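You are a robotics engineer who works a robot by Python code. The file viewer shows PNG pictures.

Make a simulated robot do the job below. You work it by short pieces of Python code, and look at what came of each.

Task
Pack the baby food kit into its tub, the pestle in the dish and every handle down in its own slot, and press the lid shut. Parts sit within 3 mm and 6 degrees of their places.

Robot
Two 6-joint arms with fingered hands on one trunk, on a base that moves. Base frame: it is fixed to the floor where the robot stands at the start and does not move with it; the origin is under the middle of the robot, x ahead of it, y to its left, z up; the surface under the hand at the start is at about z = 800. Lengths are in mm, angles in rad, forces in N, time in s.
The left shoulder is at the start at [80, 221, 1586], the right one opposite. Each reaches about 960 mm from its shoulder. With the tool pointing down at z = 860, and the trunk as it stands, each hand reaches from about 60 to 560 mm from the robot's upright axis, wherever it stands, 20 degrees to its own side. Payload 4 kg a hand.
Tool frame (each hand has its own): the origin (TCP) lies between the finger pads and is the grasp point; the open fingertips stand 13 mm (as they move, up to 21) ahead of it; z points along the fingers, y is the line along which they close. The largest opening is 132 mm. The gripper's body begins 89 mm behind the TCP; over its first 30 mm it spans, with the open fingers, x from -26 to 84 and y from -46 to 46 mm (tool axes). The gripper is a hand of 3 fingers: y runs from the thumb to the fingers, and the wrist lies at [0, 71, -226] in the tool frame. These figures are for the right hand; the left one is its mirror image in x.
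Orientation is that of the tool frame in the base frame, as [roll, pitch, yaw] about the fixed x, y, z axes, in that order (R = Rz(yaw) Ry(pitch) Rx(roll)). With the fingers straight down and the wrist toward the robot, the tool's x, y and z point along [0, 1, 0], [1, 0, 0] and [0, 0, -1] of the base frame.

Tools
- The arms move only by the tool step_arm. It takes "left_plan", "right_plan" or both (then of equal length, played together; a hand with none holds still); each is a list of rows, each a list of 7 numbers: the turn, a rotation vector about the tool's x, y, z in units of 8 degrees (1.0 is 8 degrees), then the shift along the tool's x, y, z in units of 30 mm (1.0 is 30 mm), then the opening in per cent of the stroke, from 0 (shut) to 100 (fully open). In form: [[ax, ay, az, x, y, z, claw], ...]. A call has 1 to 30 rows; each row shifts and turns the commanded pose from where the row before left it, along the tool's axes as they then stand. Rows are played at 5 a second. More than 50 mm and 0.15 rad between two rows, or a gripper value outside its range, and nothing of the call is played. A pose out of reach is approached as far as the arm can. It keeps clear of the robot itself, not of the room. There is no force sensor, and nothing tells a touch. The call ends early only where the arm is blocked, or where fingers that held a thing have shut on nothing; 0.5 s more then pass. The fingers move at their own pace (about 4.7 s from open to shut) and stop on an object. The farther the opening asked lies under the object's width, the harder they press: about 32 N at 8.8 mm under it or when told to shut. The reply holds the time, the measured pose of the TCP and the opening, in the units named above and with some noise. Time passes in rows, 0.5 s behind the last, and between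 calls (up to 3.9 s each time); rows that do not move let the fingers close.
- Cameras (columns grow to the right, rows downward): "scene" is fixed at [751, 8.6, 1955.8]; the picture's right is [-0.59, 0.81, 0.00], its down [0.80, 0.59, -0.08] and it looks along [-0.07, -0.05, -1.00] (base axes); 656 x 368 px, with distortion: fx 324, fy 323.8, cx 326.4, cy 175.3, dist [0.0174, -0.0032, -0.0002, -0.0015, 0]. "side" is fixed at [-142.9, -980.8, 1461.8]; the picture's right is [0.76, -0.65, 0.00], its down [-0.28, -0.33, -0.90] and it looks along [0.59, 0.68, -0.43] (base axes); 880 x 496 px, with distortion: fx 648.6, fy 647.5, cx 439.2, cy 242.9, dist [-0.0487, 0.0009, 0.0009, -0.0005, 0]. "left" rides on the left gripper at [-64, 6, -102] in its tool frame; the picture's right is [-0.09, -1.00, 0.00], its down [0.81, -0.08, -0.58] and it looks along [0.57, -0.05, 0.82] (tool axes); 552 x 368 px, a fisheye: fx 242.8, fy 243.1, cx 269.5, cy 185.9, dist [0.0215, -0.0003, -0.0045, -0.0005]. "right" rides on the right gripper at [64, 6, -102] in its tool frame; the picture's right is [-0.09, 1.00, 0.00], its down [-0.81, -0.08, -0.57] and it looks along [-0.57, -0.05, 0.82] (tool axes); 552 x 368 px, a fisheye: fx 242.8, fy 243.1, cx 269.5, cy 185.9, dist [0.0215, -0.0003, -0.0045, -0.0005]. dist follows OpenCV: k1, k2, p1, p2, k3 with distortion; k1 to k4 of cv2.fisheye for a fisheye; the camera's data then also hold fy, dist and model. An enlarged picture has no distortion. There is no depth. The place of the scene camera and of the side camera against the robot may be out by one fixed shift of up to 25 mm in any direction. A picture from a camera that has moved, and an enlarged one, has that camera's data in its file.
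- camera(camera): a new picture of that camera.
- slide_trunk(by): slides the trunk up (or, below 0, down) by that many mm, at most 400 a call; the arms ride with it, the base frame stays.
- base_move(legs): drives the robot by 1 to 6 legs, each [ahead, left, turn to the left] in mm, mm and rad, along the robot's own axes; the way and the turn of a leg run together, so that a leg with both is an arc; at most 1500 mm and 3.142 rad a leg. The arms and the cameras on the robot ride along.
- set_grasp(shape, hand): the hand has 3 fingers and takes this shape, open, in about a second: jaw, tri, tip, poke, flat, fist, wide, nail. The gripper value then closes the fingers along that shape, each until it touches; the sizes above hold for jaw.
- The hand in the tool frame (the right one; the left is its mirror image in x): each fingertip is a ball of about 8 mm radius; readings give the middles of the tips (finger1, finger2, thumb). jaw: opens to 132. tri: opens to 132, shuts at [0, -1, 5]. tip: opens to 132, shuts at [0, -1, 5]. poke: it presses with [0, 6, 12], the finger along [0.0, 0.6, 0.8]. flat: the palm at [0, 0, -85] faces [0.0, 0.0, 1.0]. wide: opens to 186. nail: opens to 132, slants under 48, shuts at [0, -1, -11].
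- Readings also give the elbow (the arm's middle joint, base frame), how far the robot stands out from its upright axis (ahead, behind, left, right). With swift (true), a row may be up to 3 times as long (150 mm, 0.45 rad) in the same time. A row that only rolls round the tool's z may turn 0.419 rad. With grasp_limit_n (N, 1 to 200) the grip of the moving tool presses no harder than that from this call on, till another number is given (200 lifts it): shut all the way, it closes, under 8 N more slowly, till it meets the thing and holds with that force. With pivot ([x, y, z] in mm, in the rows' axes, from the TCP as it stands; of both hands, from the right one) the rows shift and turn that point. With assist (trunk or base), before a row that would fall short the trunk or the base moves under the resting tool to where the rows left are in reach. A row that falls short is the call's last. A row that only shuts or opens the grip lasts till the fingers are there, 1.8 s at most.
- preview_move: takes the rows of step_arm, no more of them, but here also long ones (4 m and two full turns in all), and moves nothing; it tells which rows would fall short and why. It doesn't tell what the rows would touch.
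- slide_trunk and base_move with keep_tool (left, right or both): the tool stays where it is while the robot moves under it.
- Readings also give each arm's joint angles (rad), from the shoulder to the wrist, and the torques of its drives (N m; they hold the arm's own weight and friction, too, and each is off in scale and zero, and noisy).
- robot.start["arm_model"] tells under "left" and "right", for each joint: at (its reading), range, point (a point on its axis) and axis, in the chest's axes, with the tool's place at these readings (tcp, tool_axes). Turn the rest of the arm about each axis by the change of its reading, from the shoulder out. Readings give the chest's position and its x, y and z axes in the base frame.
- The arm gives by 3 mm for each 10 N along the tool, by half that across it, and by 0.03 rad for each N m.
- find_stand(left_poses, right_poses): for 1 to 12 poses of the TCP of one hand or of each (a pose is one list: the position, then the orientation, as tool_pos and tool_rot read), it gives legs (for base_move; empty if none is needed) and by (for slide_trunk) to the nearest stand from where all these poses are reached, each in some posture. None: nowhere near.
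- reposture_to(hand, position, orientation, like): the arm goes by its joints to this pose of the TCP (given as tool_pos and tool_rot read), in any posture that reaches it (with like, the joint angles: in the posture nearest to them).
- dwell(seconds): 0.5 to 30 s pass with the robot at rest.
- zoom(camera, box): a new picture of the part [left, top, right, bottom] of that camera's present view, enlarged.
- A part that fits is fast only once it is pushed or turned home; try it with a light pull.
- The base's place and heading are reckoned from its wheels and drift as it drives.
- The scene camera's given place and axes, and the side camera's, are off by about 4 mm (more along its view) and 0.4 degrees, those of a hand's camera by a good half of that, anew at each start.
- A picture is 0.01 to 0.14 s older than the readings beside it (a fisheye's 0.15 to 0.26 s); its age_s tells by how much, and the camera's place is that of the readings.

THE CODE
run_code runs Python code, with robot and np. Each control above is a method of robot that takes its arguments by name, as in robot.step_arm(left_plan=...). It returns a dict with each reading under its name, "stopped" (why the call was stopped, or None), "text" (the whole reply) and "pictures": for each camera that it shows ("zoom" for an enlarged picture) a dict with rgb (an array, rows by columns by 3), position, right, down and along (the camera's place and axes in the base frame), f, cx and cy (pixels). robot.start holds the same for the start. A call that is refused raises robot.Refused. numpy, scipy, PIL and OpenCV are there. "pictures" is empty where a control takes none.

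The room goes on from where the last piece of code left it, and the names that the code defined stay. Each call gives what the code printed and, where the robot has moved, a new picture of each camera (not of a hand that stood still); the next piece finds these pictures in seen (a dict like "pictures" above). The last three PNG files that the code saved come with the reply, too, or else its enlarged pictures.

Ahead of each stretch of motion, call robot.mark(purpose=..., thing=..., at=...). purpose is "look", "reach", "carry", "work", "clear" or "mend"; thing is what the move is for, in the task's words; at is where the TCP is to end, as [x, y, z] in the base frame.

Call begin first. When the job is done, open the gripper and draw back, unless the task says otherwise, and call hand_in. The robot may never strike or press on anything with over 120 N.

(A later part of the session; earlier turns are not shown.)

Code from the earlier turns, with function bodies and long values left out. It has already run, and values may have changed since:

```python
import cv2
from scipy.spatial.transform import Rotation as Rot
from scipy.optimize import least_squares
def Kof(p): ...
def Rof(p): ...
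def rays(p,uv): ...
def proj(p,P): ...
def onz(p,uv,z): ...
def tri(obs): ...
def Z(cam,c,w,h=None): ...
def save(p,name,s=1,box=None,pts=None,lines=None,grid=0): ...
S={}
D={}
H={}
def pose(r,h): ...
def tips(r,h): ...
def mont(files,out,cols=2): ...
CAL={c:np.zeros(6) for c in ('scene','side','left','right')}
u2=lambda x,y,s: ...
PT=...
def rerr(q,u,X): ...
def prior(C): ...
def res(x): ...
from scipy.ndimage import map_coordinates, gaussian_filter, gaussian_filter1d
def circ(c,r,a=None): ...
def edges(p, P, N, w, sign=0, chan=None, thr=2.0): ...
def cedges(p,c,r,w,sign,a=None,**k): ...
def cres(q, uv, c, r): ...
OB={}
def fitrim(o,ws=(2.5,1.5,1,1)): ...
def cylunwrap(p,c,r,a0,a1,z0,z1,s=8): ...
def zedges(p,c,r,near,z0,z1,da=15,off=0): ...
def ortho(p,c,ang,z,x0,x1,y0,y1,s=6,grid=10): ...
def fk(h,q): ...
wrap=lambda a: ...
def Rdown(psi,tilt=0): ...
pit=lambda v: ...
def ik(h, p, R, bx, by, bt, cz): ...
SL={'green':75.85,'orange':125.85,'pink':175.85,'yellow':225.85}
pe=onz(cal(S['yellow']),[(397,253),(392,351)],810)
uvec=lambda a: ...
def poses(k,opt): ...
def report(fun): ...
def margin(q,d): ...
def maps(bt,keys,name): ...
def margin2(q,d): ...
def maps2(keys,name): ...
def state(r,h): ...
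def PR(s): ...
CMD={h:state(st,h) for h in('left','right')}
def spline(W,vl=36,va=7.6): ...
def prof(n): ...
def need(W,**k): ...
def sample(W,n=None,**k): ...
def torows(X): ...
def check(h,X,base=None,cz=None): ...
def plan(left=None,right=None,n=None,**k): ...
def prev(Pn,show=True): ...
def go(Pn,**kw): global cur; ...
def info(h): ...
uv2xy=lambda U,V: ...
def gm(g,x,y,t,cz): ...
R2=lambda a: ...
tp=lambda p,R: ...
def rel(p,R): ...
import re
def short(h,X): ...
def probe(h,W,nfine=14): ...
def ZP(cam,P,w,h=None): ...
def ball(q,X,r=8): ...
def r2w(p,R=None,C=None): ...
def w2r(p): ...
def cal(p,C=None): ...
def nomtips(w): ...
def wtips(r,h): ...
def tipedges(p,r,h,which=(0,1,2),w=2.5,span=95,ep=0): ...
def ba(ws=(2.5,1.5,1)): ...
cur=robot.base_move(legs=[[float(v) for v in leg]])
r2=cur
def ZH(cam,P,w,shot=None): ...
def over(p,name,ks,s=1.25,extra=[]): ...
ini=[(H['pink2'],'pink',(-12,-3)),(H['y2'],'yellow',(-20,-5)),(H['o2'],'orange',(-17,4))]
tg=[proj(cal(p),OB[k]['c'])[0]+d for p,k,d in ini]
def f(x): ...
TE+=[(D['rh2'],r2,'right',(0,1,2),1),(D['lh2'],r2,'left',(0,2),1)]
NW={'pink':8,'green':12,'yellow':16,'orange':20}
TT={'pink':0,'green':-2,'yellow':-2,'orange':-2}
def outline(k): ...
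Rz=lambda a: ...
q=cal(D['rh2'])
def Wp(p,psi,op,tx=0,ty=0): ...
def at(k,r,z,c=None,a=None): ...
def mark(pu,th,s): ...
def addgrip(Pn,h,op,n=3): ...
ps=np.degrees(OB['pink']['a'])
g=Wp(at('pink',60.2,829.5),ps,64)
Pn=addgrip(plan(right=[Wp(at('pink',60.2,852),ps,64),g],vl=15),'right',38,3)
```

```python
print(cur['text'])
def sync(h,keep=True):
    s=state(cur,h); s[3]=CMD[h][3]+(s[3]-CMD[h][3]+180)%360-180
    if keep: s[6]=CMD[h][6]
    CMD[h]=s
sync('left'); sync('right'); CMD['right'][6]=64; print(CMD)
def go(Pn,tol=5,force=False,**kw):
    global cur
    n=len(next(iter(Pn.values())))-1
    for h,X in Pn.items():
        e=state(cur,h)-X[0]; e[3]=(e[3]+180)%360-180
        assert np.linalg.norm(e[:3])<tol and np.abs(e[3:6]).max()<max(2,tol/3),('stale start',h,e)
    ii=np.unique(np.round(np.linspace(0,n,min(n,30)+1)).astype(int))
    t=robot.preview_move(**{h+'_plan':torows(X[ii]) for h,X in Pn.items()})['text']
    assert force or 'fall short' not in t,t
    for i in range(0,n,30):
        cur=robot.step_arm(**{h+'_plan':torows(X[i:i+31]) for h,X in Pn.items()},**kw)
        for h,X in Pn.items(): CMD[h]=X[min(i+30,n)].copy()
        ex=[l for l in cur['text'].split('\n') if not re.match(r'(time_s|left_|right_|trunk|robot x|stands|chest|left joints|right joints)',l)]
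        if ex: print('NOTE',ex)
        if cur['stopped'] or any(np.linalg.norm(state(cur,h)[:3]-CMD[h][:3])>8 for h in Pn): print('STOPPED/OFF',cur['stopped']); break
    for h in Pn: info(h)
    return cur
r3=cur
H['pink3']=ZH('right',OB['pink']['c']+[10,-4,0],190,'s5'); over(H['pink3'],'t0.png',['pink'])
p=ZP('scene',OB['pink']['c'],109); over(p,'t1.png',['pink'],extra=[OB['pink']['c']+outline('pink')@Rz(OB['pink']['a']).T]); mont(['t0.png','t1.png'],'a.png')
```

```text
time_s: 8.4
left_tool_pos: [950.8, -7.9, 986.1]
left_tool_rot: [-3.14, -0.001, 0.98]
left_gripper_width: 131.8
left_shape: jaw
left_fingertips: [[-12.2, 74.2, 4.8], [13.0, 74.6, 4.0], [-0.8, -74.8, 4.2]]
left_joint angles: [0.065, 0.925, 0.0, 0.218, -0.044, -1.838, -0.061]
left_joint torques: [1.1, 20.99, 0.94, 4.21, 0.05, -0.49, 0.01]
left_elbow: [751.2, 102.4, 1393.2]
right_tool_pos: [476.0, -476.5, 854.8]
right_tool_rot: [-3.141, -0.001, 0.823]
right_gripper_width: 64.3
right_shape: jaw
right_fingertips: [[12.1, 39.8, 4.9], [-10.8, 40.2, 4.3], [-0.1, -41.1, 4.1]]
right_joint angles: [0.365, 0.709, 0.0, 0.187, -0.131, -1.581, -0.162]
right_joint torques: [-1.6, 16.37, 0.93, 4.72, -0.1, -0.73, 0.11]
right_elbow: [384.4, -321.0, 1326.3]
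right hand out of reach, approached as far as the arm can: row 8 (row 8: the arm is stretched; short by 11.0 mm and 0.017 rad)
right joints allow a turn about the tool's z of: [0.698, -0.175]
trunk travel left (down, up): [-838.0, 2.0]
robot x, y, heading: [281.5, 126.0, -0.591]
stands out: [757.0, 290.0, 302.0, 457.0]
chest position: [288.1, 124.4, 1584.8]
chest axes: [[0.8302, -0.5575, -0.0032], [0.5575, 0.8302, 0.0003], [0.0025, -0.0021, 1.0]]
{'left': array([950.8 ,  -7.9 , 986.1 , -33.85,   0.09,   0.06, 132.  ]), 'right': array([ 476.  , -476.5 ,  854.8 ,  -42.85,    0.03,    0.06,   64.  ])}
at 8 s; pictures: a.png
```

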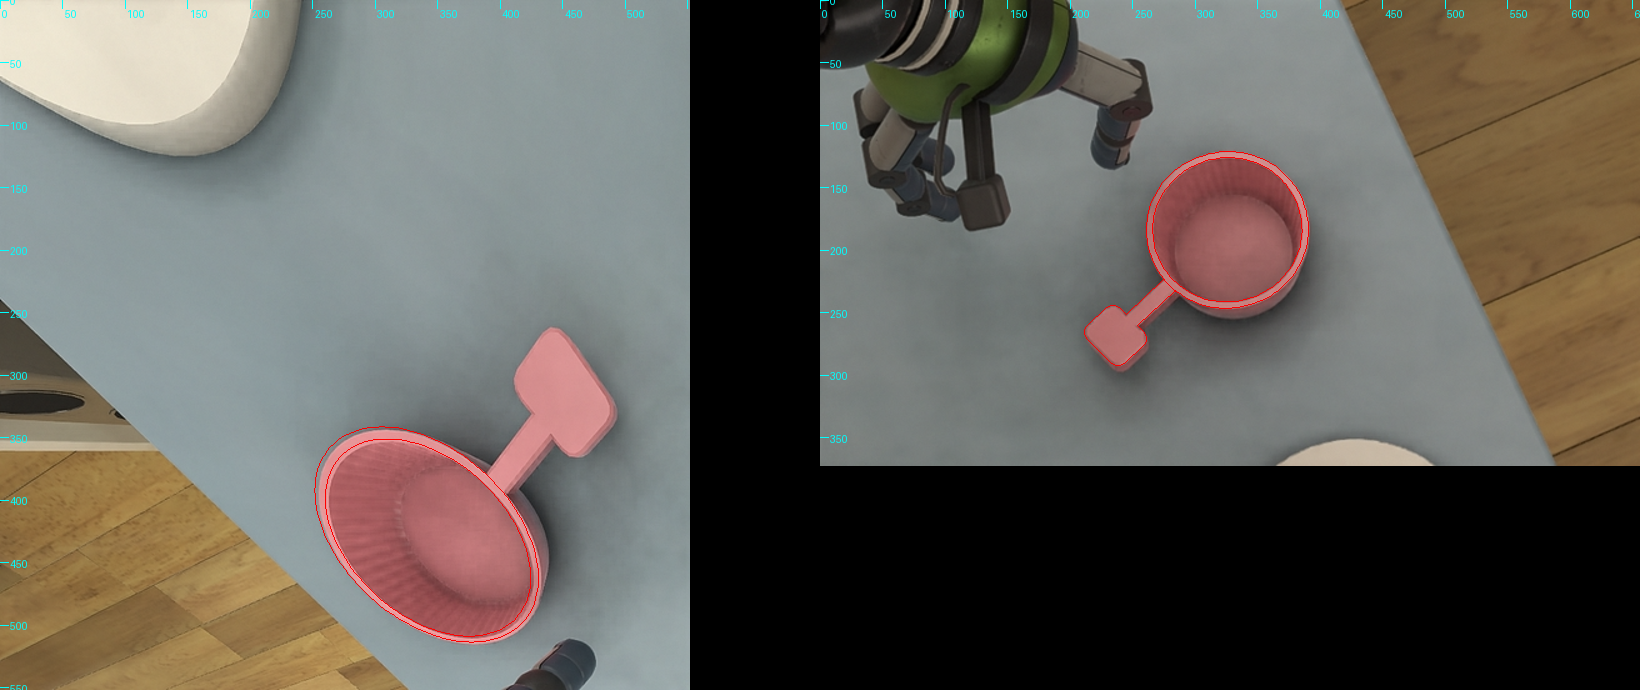

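```python
OB['pink']['v'].append(H['pink3'])
print(robot.preview_move(right_plan=[[0,0,0,0,0,0,48.5]])['text'],tips(cur,'right'))
g0=Wp(at('pink',60.2,852),ps,64)
Pn=plan(right=[(CMD['right']+g0)/2+[0,0,8,0,0,0,0],g0],vl=25)
mark('mend','dish',g0); go(Pn)
```

```text
every row is in reach
right fingertips at the last pose, as now bent (base frame): [[512.0, -492.0, 851.0], [496.0, -510.0, 851.0], [445.0, -446.0, 852.0]] [[ 513.41 -494.69  849.89]
 [ 498.13 -511.75  850.47]
 [ 445.8  -448.62  850.72]]
right at [ 496.   -392.5   852.9    -9.56   -0.09   -0.06   64.3 ] err [-1.02  2.69  0.9  -0.12 -0.09 -0.06] 
 tips [[12.1, 39.8, 4.9], [-10.8, 40.2, 4.3], [-0.1, -41.1, 4.1]] q [0.141, 0.293, 0.0, 0.913, -0.363, -1.803, -0.539] tq [-1.43, 11.55, 1.15, 5.97, -0.33, -0.5, 0.0] chest [288.3, 124.7, 1584.7]
at 11 s; pictures: scene, right, side
```

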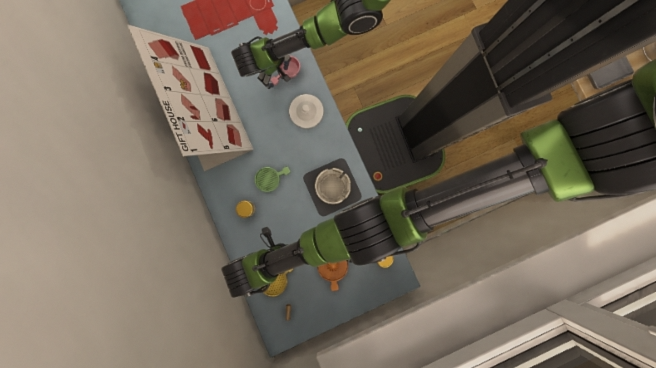

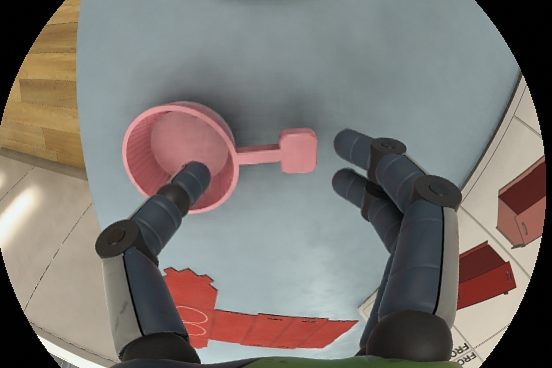

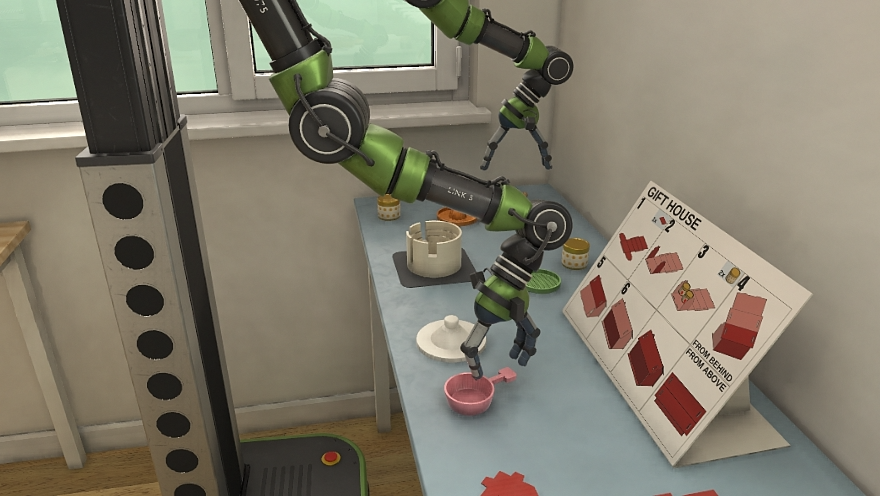

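```python
H['pink4']=ZH('right',OB['pink']['c']+[24,-4,0],215,'s6'); OB['pink']['v'].append(H['pink4'])
sync('right')
Pn=addgrip(plan(right=[Wp(at('pink',60.2,842),ps,64),g],vl=10),'right',38,3)
mark('reach','dish',g); go(Pn,grasp_limit_n=15)
p=ZH('right',OB['pink']['c']+[24,-4,0],260); ol=OB['pink']['c']+outline('pink')@Rz(OB['pink']['a']).T
over(p,'t0.png',['pink'],1.4,[ol]); p2=ZP('side',OB['pink']['c']+[40,0,10],147); over(p2,'t1.png',['pink'],1.0,[ol]); mont(['t0.png','t1.png'],'a.png')
```

```text
right at [ 497.3  -395.    828.7    -9.56   -0.03   -0.06   46.6 ] err [ 0.28  0.19 -0.8  -0.12 -0.03 -0.06] 
 tips [[12.7, 31.6, 5.4], [-12.6, 30.2, 4.7], [-0.7, -29.8, 3.3]] q [0.143, 0.358, 0.0, 0.738, -0.358, -1.7, -0.503] tq [-0.72, 12.69, 0.94, 5.93, -0.28, -0.61, 0.06] chest [288.4, 124.6, 1584.7]
at 13 s; pictures: scene, right, side, a.png
```

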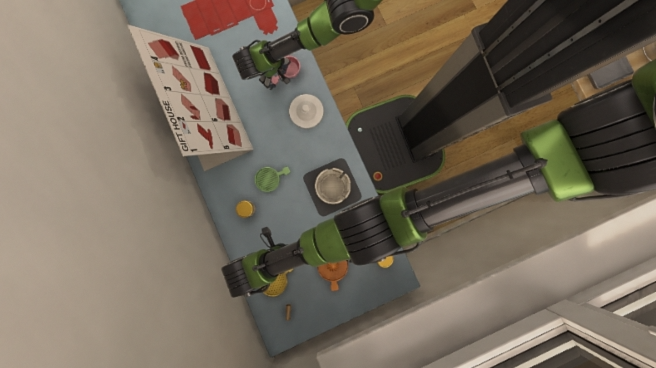

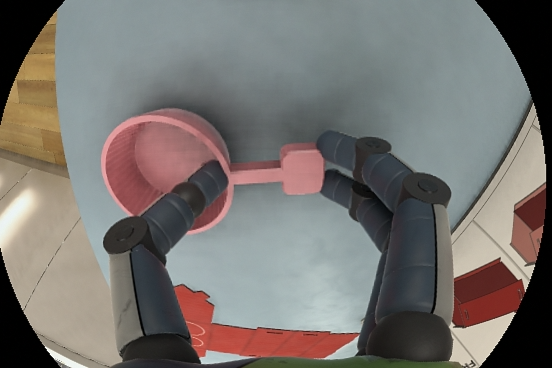

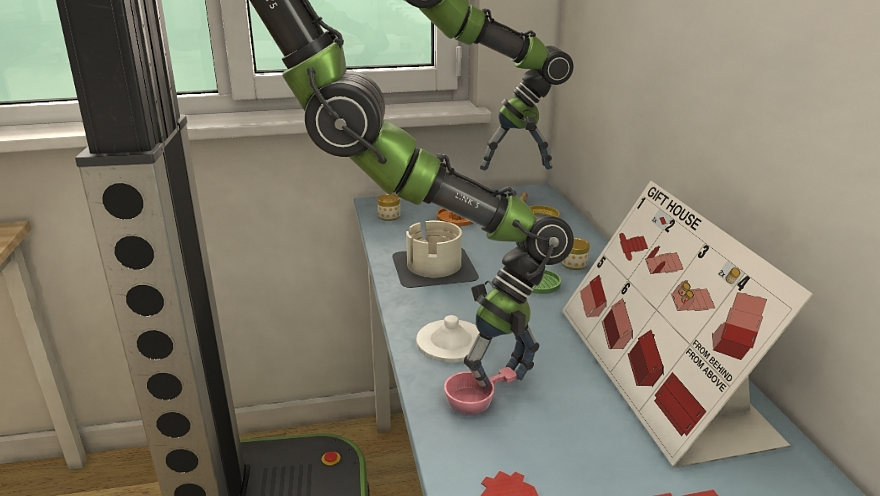

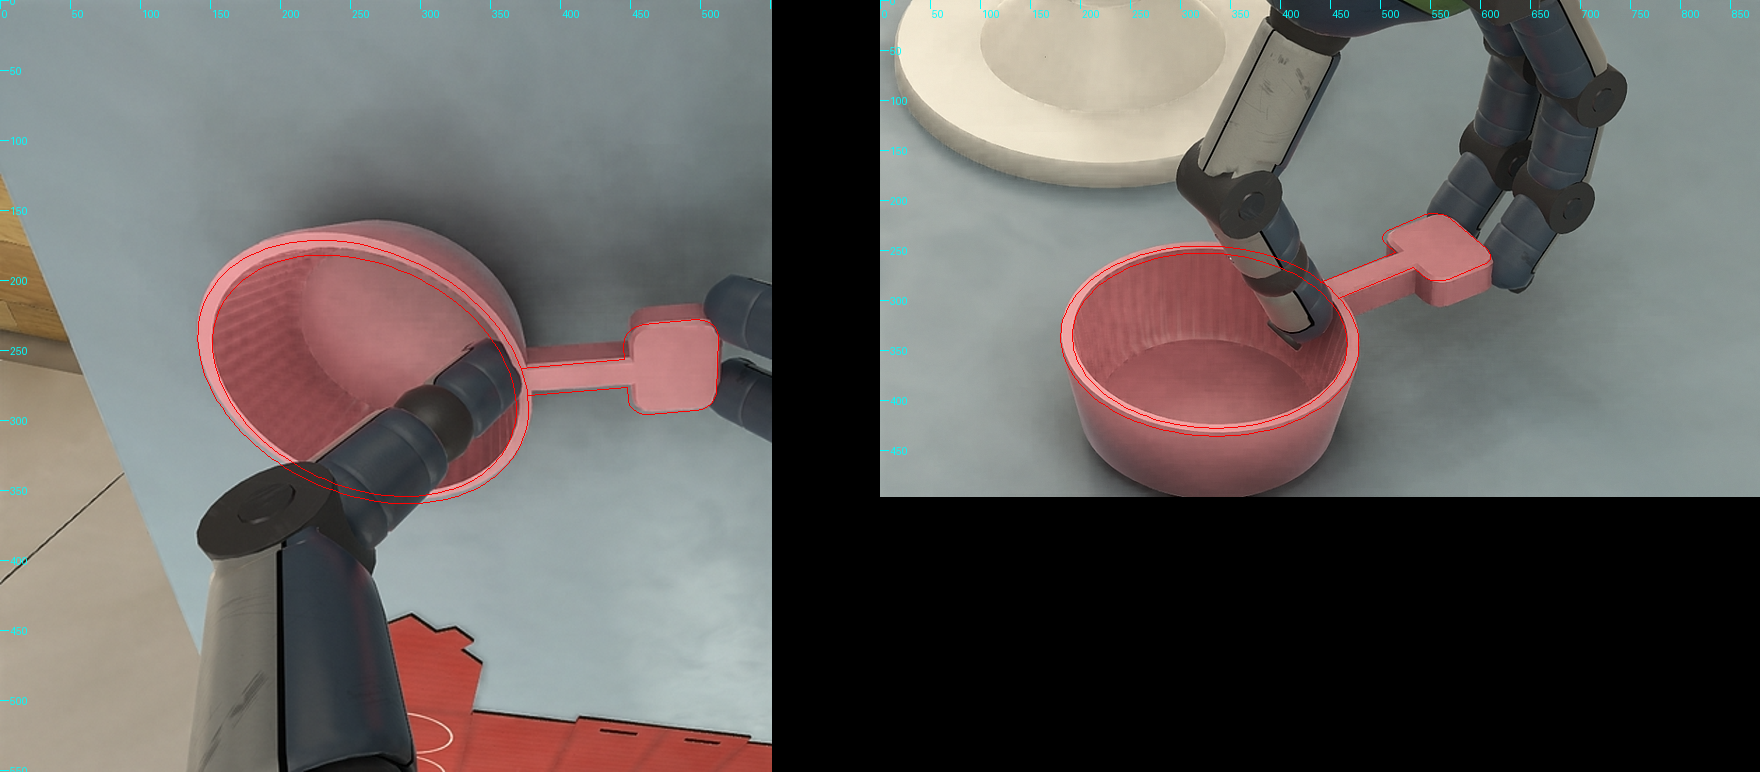

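```python
TC=OB['tub']['c'].copy()
tp_={k:tri([(cal(p),u) for p,u in PT['tub'+k]])[0] for k in 'ABCDEFGH'}
for k,(a,b) in dict(yellow='AB',pink='CD',orange='EF',green='GH').items():
    m_=(tp_[a]+tp_[b])/2-TC; print(k,np.degrees(np.arctan2(m_[1],m_[0]))%360)
tgt=Wp(at('pink',60.2,925,TC,np.radians(SL['pink'])),SL['pink'],38)
mark('carry','dish',Wp(at('pink',60.2,839,TC,np.radians(SL['pink'])),0,0))
go(plan(right=[CMD['right']+[0,0,35,0,0,0,0]],vl=14))
p=ZH('right',OB['pink']['c']+[30,-4,35],260); ol=OB['pink']['c']+[0,0,35]+outline('pink')@Rz(OB['pink']['a']).T; cc=[circ(OB['pink']['c']+[0,0,35],r) for r in(36.1,39.1)]
over(p,'t0.png',[],1.4,[ol]+cc); p2=ZP('side',OB['pink']['c']+[40,0,30],147); over(p2,'t1.png',[],1.0,[ol]+cc); mont(['t0.png','t1.png'],'a.png')
Pn=plan(right=[[510,-365,905,22,0,0,38],[545,-270,932,75,0,0,38],[600,-110,938,140,0,0,38],tgt]); prev(Pn)
```

```text
yellow 226.2130145109057
pink 175.96869611011303
orange 125.71310156503093
green 75.77563348855281
right at [ 497.3  -394.4   864.6    -9.56   -0.03   -0.06   46.6 ] err [ 0.28  0.79  0.1  -0.12 -0.03 -0.06] 
 tips [[12.7, 31.6, 5.4], [-12.6, 30.2, 4.7], [-0.7, -29.8, 3.3]] q [0.145, 0.283, 0.0, 0.969, -0.37, -1.845, -0.56] tq [-0.84, 11.11, 0.92, 6.05, -0.35, -0.62, 0.02] chest [288.3, 124.7, 1584.7]
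right 27 rows
 min [ -0.91  -0.17  -0.     0.99  -0.7   -1.87  -2.62 523.39] 
 max [  0.14   0.28  -0.     1.73  -0.33  -0.9   -0.56 667.82] 
 step [ 0.05  0.04  0.    0.08  0.06  0.05  0.11 13.18]
every row is in reach
right fingertips at the last pose, as now bent (base frame): [[609.0, -5.0, 920.0], [611.0, 19.0, 920.0], [671.0, 2.0, 922.0]]
at 15 s; pictures: scene, right, side, a.png
```

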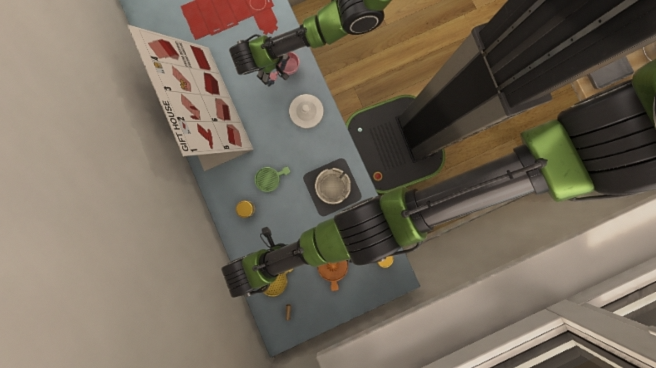

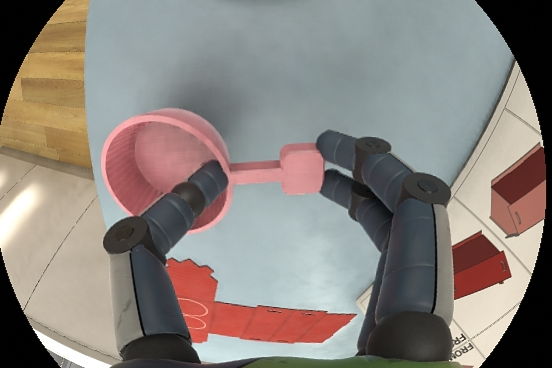

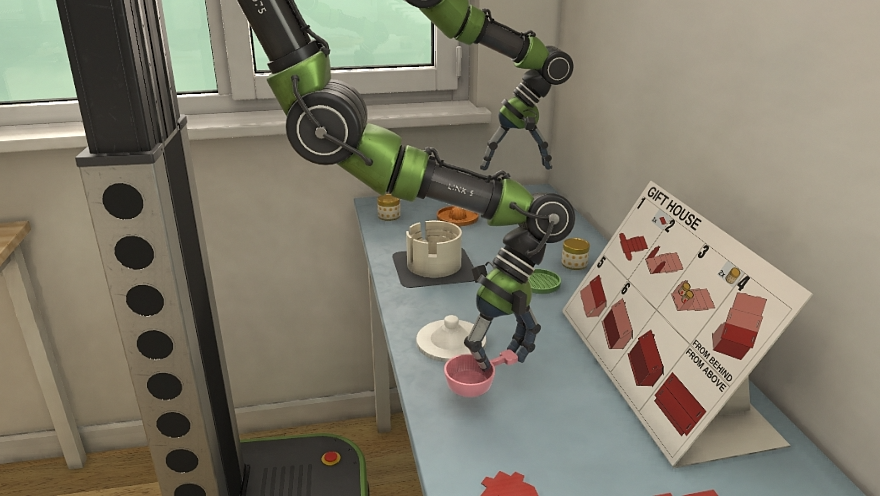

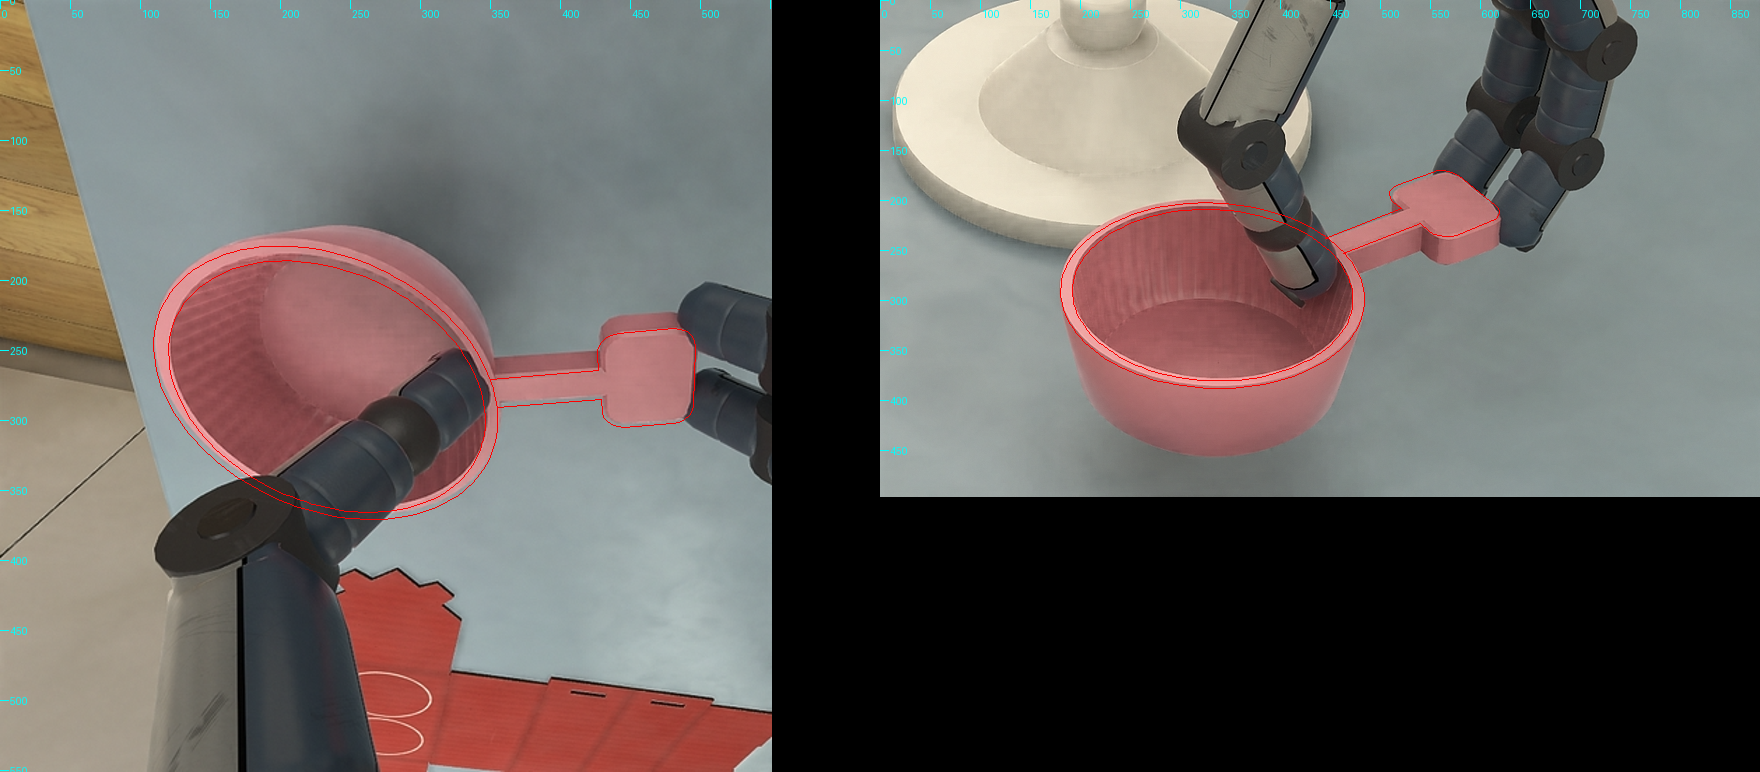

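```python
for k in SL: SL[k]+=0.07
pe=onz(cal(S['yellow']),[(397,253),(392,351)],809); pc=pe.mean(0); pa=np.degrees(np.arctan2(*(pe[1]-pe[0])[[1,0]])); print(pc,pa)
tgt=Wp(at('pink',60.2,924,TC,np.radians(SL['pink'])),SL['pink'],38)
lh=Wp([pc[0],pc[1],1110],pa+90,34)
Pn=plan(right=[[510,-365,905,22,0,0,38],[545,-270,932,75,0,0,38],[600,-110,938,140,0,0,38],tgt],left=[[990,20,1015,25,0,0,60],[1070,75,1075,80,0,0,34],lh]); prev(Pn)
go(Pn)
```

```text
[1140.41  137.7   809.  ] 34.220944208206106
left 27 rows
 min [  0.07   0.72   0.     0.26  -0.04  -1.93  -0.06 676.63] 
 max [  0.48   0.91   0.     0.92   0.7   -1.23   2.2  720.75] 
 step [0.02 0.02 0.   0.05 0.06 0.05 0.1  3.43]
right 27 rows
 min [ -0.91  -0.17  -0.     0.99  -0.7   -1.87  -2.62 523.39] 
 max [  0.14   0.28  -0.     1.73  -0.33  -0.9   -0.56 667.82] 
 step [ 0.05  0.04  0.    0.08  0.06  0.05  0.11 13.19]
every row is in reach
left fingertips at the last pose, as now bent (base frame): [[1111.0, 204.0, 1106.0], [1091.0, 191.0, 1106.0], [1183.0, 73.0, 1108.0]]
right fingertips at the last pose, as now bent (base frame): [[609.0, -5.0, 919.0], [611.0, 19.0, 919.0], [671.0, 2.0, 921.0]]
left at [1141.9   136.2  1111.5   123.67    0.09    0.23   34.8 ] err [-2.01  4.7   1.5   0.09  0.09  0.23] 
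 tips [[-12.2, 26.2, 5.3], [11.9, 25.5, 4.5], [0.2, -26.1, 3.7]] q [0.48, 0.757, 0.0, 0.925, 0.552, -1.236, 2.204] tq [1.12, 20.98, 0.59, 7.04, 0.58, 0.34, -0.06] chest [288.4, 127.4, 1586.2]
right at [640.4    4.5  924.6  175.06   0.09   0.06  46.1 ] err [-0.54 -0.22  0.6  -0.22  0.09  0.06] 
 tips [[11.8, 29.6, 5.4], [-12.6, 30.2, 4.7], [0.6, -31.1, 3.2]] q [-0.906, -0.054, 0.0, 1.566, -0.335, -0.878, -2.613] tq [-2.13, 6.96, 0.89, 7.65, -0.41, 0.28, 0.12] chest [288.4, 127.4, 1586.2]
at 22 s; pictures: scene, right, left, side
```

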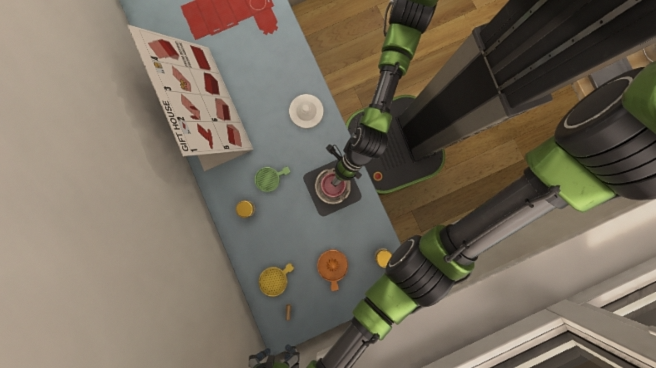

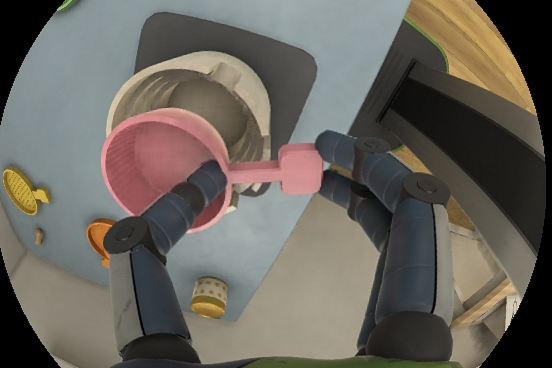

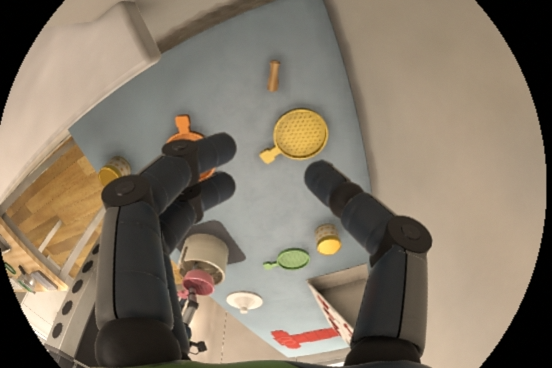

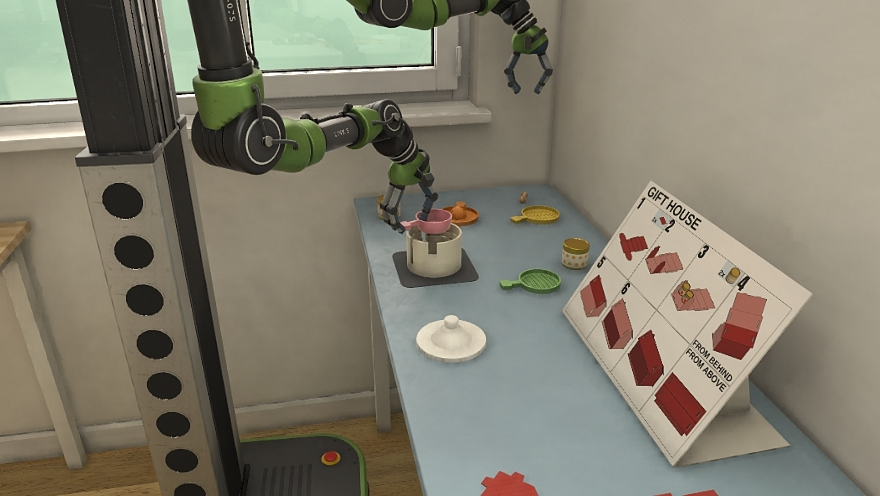

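```python
CH={'pink':(1,-1,0),'green':(-.7,1.4,-.7),'yellow':(.5,.5,-1),'orange':(1,-.5,-.5)}
RO={'pink':39.1,'green':44.25,'yellow':49.25,'orange':54.25}; TB={'pink':-8.3,'green':-11.6,'yellow':-11.6,'orange':-11.6}
def outline(k):
    w=NW[k]/2; r=RO[k]; L=[[np.sqrt(r*r-w*w),w],[64 if w<=8 else 64.4,w]]
    for c,a0,a1 in(((69,8),180,90),((81,8),90,0)):
        for a in np.radians(np.linspace(a0,a1,6)):
            if c[1]+5*np.sin(a)>w or c[0]>70: L.append([c[0]+5*np.cos(a),c[1]+5*np.sin(a)])
    L=np.array(L); L=np.r_[L,L[::-1]*[1,-1]]; return np.c_[L,np.full(len(L),TT[k]-.5)]
def notdark(p,uv,rad=3):
    if len(uv)==0: return np.zeros(0,bool)
    im=np.array(p['rgb'],float); dark=((im.max(2)<95)&(im[...,2]>im[...,0]-12)).astype(np.uint8)
    dark=cv2.dilate(dark,np.ones((2*rad+1,2*rad+1),np.uint8)); return dark[np.round(uv[:,1]).astype(int),np.round(uv[:,0]).astype(int)]==0
def PRp(x): return x[:3],Rz(np.radians(x[3]))@Rot.from_rotvec(np.radians([x[4],x[5],0])).as_matrix()
def partobs(k,p,x,w):
    c,R=PRp(x); q=cal(p); a=np.linspace(0,2*np.pi,91); n=np.c_[np.cos(a),np.sin(a),0*a]; t=np.c_[-n[:,1],n[:,0],0*a]; O=[]
    for r,sg in((RO[k],-1),(RO[k]-3.05,1)):
        P=n*r; uv,i=edges(p,c+P@R.T,n@R.T,w,sg,thr=3)
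        if len(i):
            u2_=proj(q,c+(n[i]*(RO[k]-1.5))@R.T); col=map_coordinates(np.array(p['rgb'],float)@CH[k],[u2_[:,1],u2_[:,0]],order=1)
            m=notdark(p,uv)&(col>22); O.append((uv[m],P[i][m],t[i][m]))
    cl=R.T@(q['position']-c)
    for A,B,N in[((RO[k]+2,s*NW[k]/2),(62,s*NW[k]/2),(0,s)) for s in(1,-1)]+[((70,s*13),(80,s*13),(0,s)) for s in(1,-1)]:
        P=np.linspace(A,B,12); N=np.r_[N,0.]; near=(cl[:2]-P[6])@N[:2]>0
        P=np.c_[P,np.full(12,TB[k] if near else TT[k]-.8)]; NN=np.tile(N,(12,1))
        uv,i=edges(p,c+P@R.T,NN@R.T,w,-1,chan=CH[k],thr=4)
        if len(i): m=notdark(p,uv,1)|True; O.append((uv[m],P[i][m],np.tile([1.,0,0],(m.sum(),1))))
    return [np.concatenate(z) for z in zip(*O)]
def lineres(q,uv,P,T):
    d=rays(q,uv); n=np.cross(d,T); n/=np.linalg.norm(n,axis=1)[:,None]; return np.sum((P-q['position'])*n,1)
def tubobs(p,xt,w):
    c,R=PRp(xt); a=np.radians(np.arange(0,360,3.)); n=np.c_[np.cos(a),np.sin(a),0*a]; t=np.c_[-n[:,1],n[:,0],0*a]; O=[]
    ok=np.all([np.abs(wrap(a-np.radians(SL[k])))>(NW[k]/2+3)/55 for k in SL],0)
    for r,sg in((60.05,-1),(55.35,1)):
        P=n*r; uv,i=edges(p,c+P@R.T,n@R.T,w,sg,thr=3)
        if len(i):
            u2_=proj(cal(p),c+(n[i]*57.7)@R.T); im=np.array(p['rgb'],float); col=np.array([map_coordinates(im[...,j],[u2_[:,1],u2_[:,0]],order=1) for j in range(3)]).T
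            m=ok[i]&(col.min(1)>110)&(col[:,0]-col[:,1]<35); O.append((uv[m],P[i][m],t[i][m]))
    for k in SL:
        Rk=Rz(np.radians(SL[k])); h=NW[k]/2+1.1
        for s in(1,-1):
            P=np.c_[np.linspace(np.sqrt(56.2**2-h*h),np.sqrt(59.2**2-h*h),4),np.full(4,s*h),np.zeros(4)]@Rk.T; NN=np.tile(Rk@[0,s,0],(4,1))
            uv,i=edges(p,c+P@R.T,NN@R.T,w,1,thr=5)
            if len(i): O.append((uv,P[i],np.tile(Rk[:,0],(len(i),1))))
    return [np.concatenate(z) for z in zip(*O)]
XT=np.r_[TC,0,0,0]
def tubwire(xt=None):
    c,R=PRp(XT if xt is None else xt); L=[circ([0,0,0],60.05),circ([0,0,0],55.35)]
    for k in SL:
        h=NW[k]/2+1.1
        for s in(1,-1): L.append(np.array([[np.sqrt(55.35**2-h*h),s*h,0],[np.sqrt(3606-h*h),s*h,0],[np.sqrt(3606-h*h),s*h,-8]])@Rz(np.radians(SL[k])).T)
    return [c+l@R.T for l in L]
def partwire(k,x):
    c,R=PRp(x); return [c+l@R.T for l in(circ([0,0,0],RO[k]),circ([0,0,0],RO[k]-3.05),outline(k))]
rob=lambda e,s:np.sign(e)*np.sqrt(np.log1p((e/s)**2))
def fitpart(k,pics,x,tub=True,ws=(2,1.5,1,.8),flat=False):
    global XT
    x=np.array(x,float); xt=XT.copy(); CAL['tmp']=np.zeros(6); x00=x.copy()
    for p in pics:
        if p['cam'] in('left','right'): p['shot']='tmp'
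    for w in ws:
        A=[partobs(k,p,x,w) for p in pics]; B=[tubobs(p,xt,w) if tub else None for p in pics]
        def f(y,det=False):
            C=dict(CAL); C['tmp']=y[6:12]; r=[y[6:12]/[.5,.5,.5,2,2,2],(y[12:16]-XT[:4])/[2,2,.1,2],(y[:6]-x00)/([5,5,5,5,3,3] if not flat else [5,5,.1,5,.05,.05])]; c,R=PRp(y[:6]); ct,Rt=PRp(np.r_[y[12:16],0,0])
            for p,a,b in zip(pics,A,B):
                q=cal(p,C)
                for nm,o,c_,R_ in(('part',a,c,R),('tub',b,ct,Rt)):
                    if o and len(o[0]):
                        e=lineres(q,o[0],c_+o[1]@R_.T,o[2]@R_.T); r.append(rob(e,.25)*.6)
                        if det: print(p['cam'],nm,len(e),round(float(np.median(np.abs(e))),2),end='; ')
            return np.concatenate(r)
        s=least_squares(f,np.r_[x,CAL['tmp'],xt[:4]],max_nfev=25); x=s.x[:6]; CAL['tmp']=s.x[6:12]; xt[:4]=s.x[12:16]
    f(s.x,True); print('\n',k,x,'tub',xt[:4],'cam',CAL['tmp'])
    if tub:
        XT=xt; Rk=Rz(np.radians(SL[k]+XT[3])); d=Rk.T@(x[:3]-XT[:3]); c,R=PRp(x)
        print(' rel to slot axes: centre',d,'neck',Rk.T@(c+R@[57,0,TB[k]]-XT[:3]),'dyaw',round((x[3]-SL[k]-XT[3]+180)%360-180,2))
    fs=[]
    for p in pics:
        q=cal(p); fs.append(f't{len(fs)}.png'); L=[proj(q,l) for l in partwire(k,x)+(tubwire() if tub else [])]
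        al=np.concatenate(L); lo=np.maximum(al.min(0)-15,0); hi=np.minimum(al.max(0)+[15,50],p['rgb'].shape[1::-1]); s_=min(880/(hi[0]-lo[0]),700/(hi[1]-lo[1]))
        save(p,fs[-1],s_,box=tuple(int(v) for v in(*lo,*hi)),lines=L)
    mont(fs,'a.png'); del CAL['tmp']
    return x
def snap(h,P,w=300):
    return [ZP('scene',P,109),ZP('side',P,147),ZH(h,P,w)]
pics=snap('right',TC+[-20,0,30])
xp=fitpart('pink',pics,[TC[0],TC[1]-.7,925,SL['pink'],0,0])
```

```text
scene part 144 0.13; scene tub 171 0.14; side part 187 0.09; side tub 144 0.09; right part 177 0.1; right tub 104 0.14; 
 pink [697.65   0.36 923.82 174.9    1.02  -0.12] tub [698.9    1.04 885.22   0.1 ] cam [ 0.97  1.53  1.7  -1.3   0.7  -3.4 ]
 rel to slot axes: centre [ 1.2   0.76 38.6 ] neck [58.21 -0.2  30.42] dyaw -1.12
at 22 s; pictures: a.png
```

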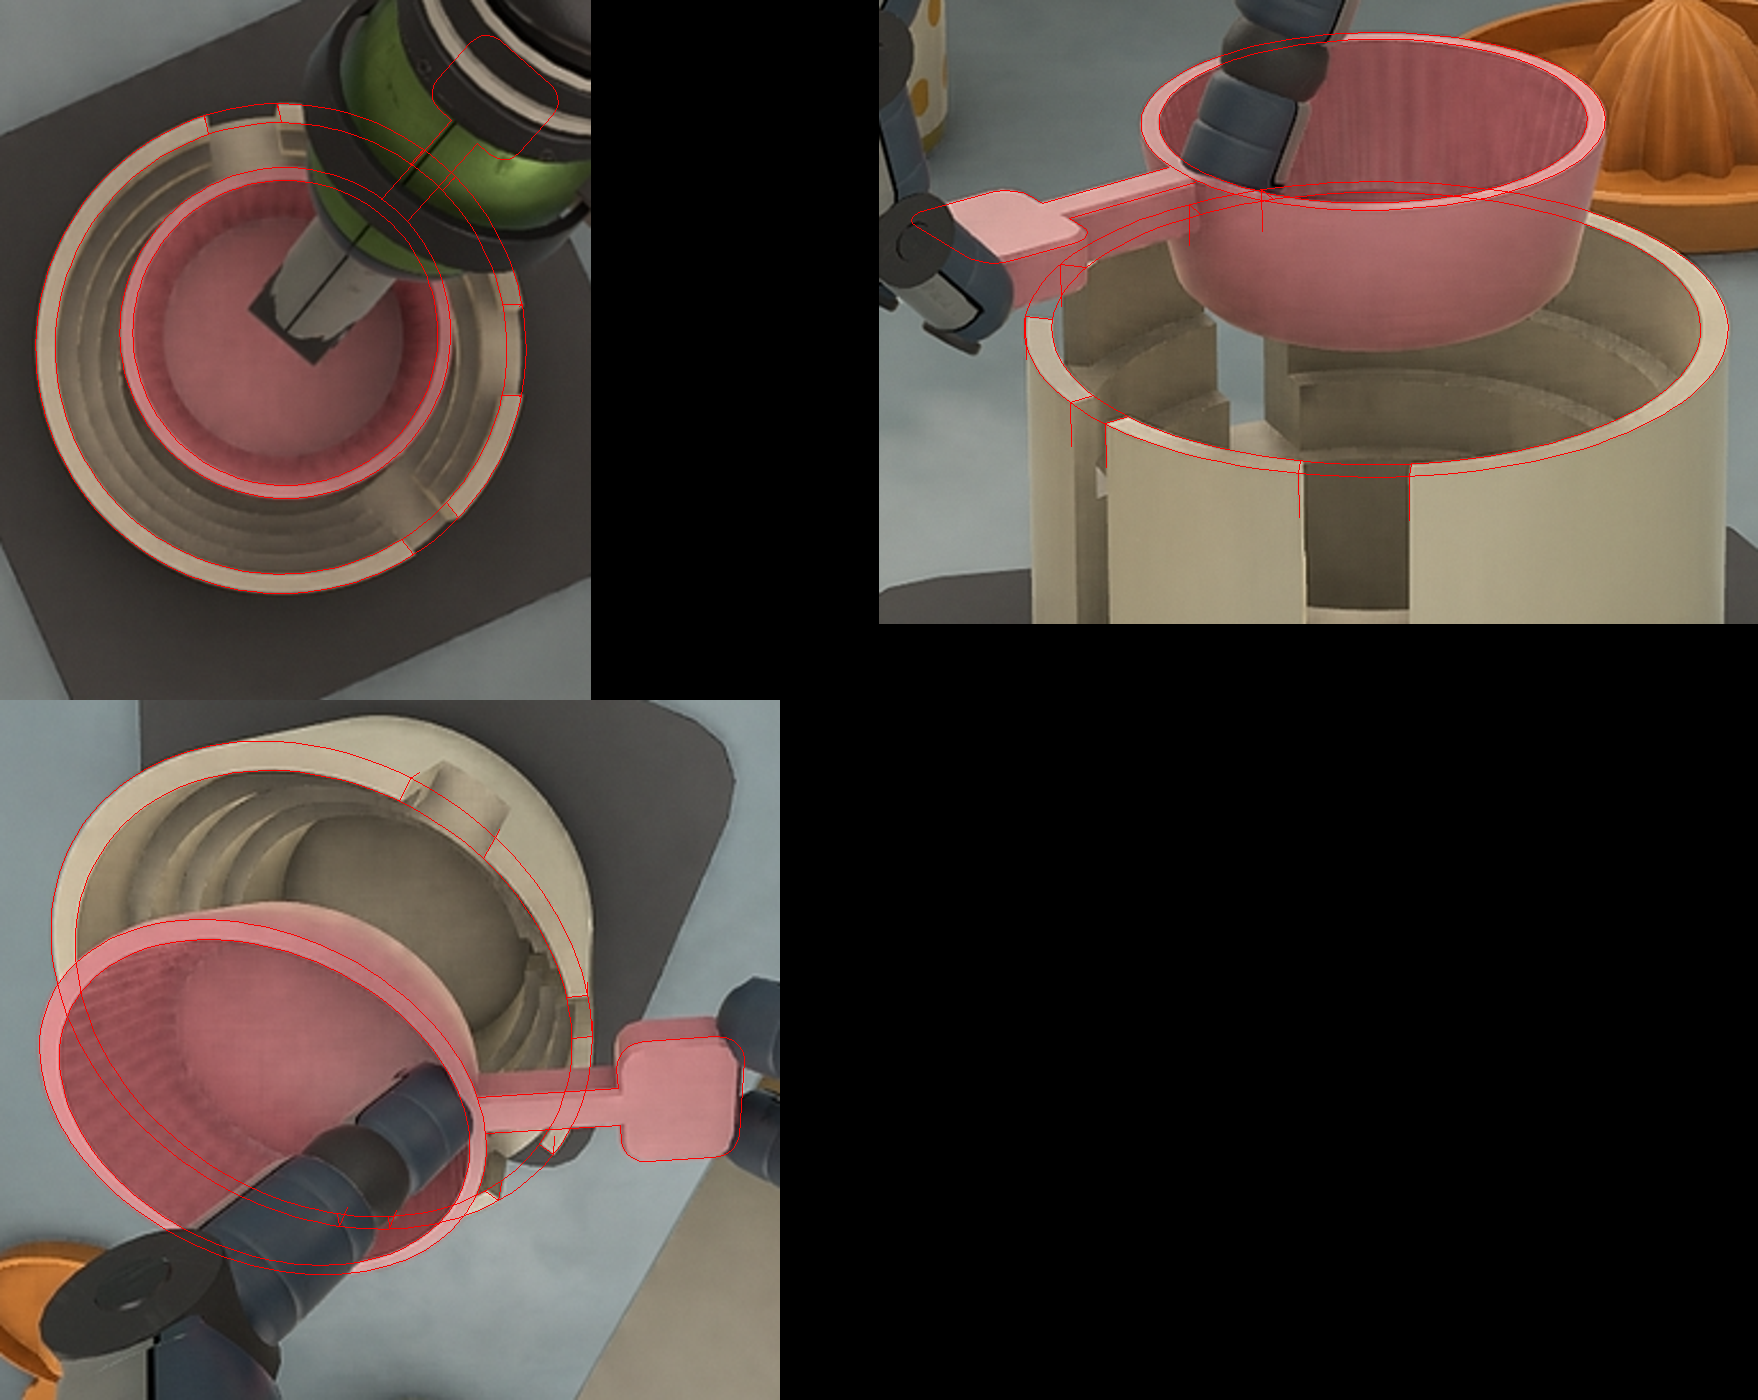

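```python
def tostate(p,R,ref):
    psi=np.arctan2(-R[0,0],R[1,0])
    for i in range(3):
        e=Rot.from_matrix(Rdown(psi).T@R).as_rotvec(); psi-=e[2]
    return np.r_[p,ref[3]+(np.degrees(psi)-ref[3]+180)%360-180,np.degrees(e[:2]),ref[6]]
def aim(h,k,x,z,level=1.0):
    c,R=PRp(x); c1,R1=PRp([XT[0],XT[1],z,SL[k]+XT[3],x[4]*(1-level),x[5]*(1-level)]); dR=R1@R.T
    Rb=Rz(CAL['base'][2]/1000); p,Rt=r2w(*PR(CMD[h]))
    return tostate(w2r(np.array(c1)+dR@(p-c)),Rb.T@dR@Rt,CMD[h])
t=aim('right','pink',xp,XT[2]+12.5); print(t-CMD['right'])
go(plan(right=[t],vl=10))
pics=snap('right',TC+[-20,0,10],320)
xp=fitpart('pink',pics,[XT[0],XT[1],XT[2]+12.5,SL['pink'],0,0])
```

```text
[  1.16  -0.48 -26.23   1.12   0.14  -1.01   0.  ]
right at [643.2    4.4  897.8  176.49   0.15  -0.8   46.1 ] err [1.1  0.17 0.03 0.09 0.01 0.21] 
 tips [[11.8, 29.6, 5.4], [-12.0, 29.4, 4.6], [-0.2, -30.6, 3.7]] q [-0.892, -0.04, 0.0, 1.471, -0.316, -0.784, -2.623] tq [-1.5, 7.51, 1.29, 7.03, -0.29, 0.49, 0.07] chest [288.5, 127.3, 1586.2]
scene part 148 0.14; scene tub 176 0.11; side part 184 0.1; side tub 142 0.09; right part 177 0.19; right tub 176 0.13; 
 pink [699.42   1.4  897.14 176.03  -0.38  -0.4 ] tub [698.89   1.08 885.13   0.2 ] cam [ 1.15 -0.28 -0.21  1.92 -0.11 -1.35]
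 rel to slot axes: centre [-0.51 -0.35 12.02] neck [56.55 -0.5   4.12] dyaw -0.09
at 24 s; pictures: scene, right, side, a.png
```

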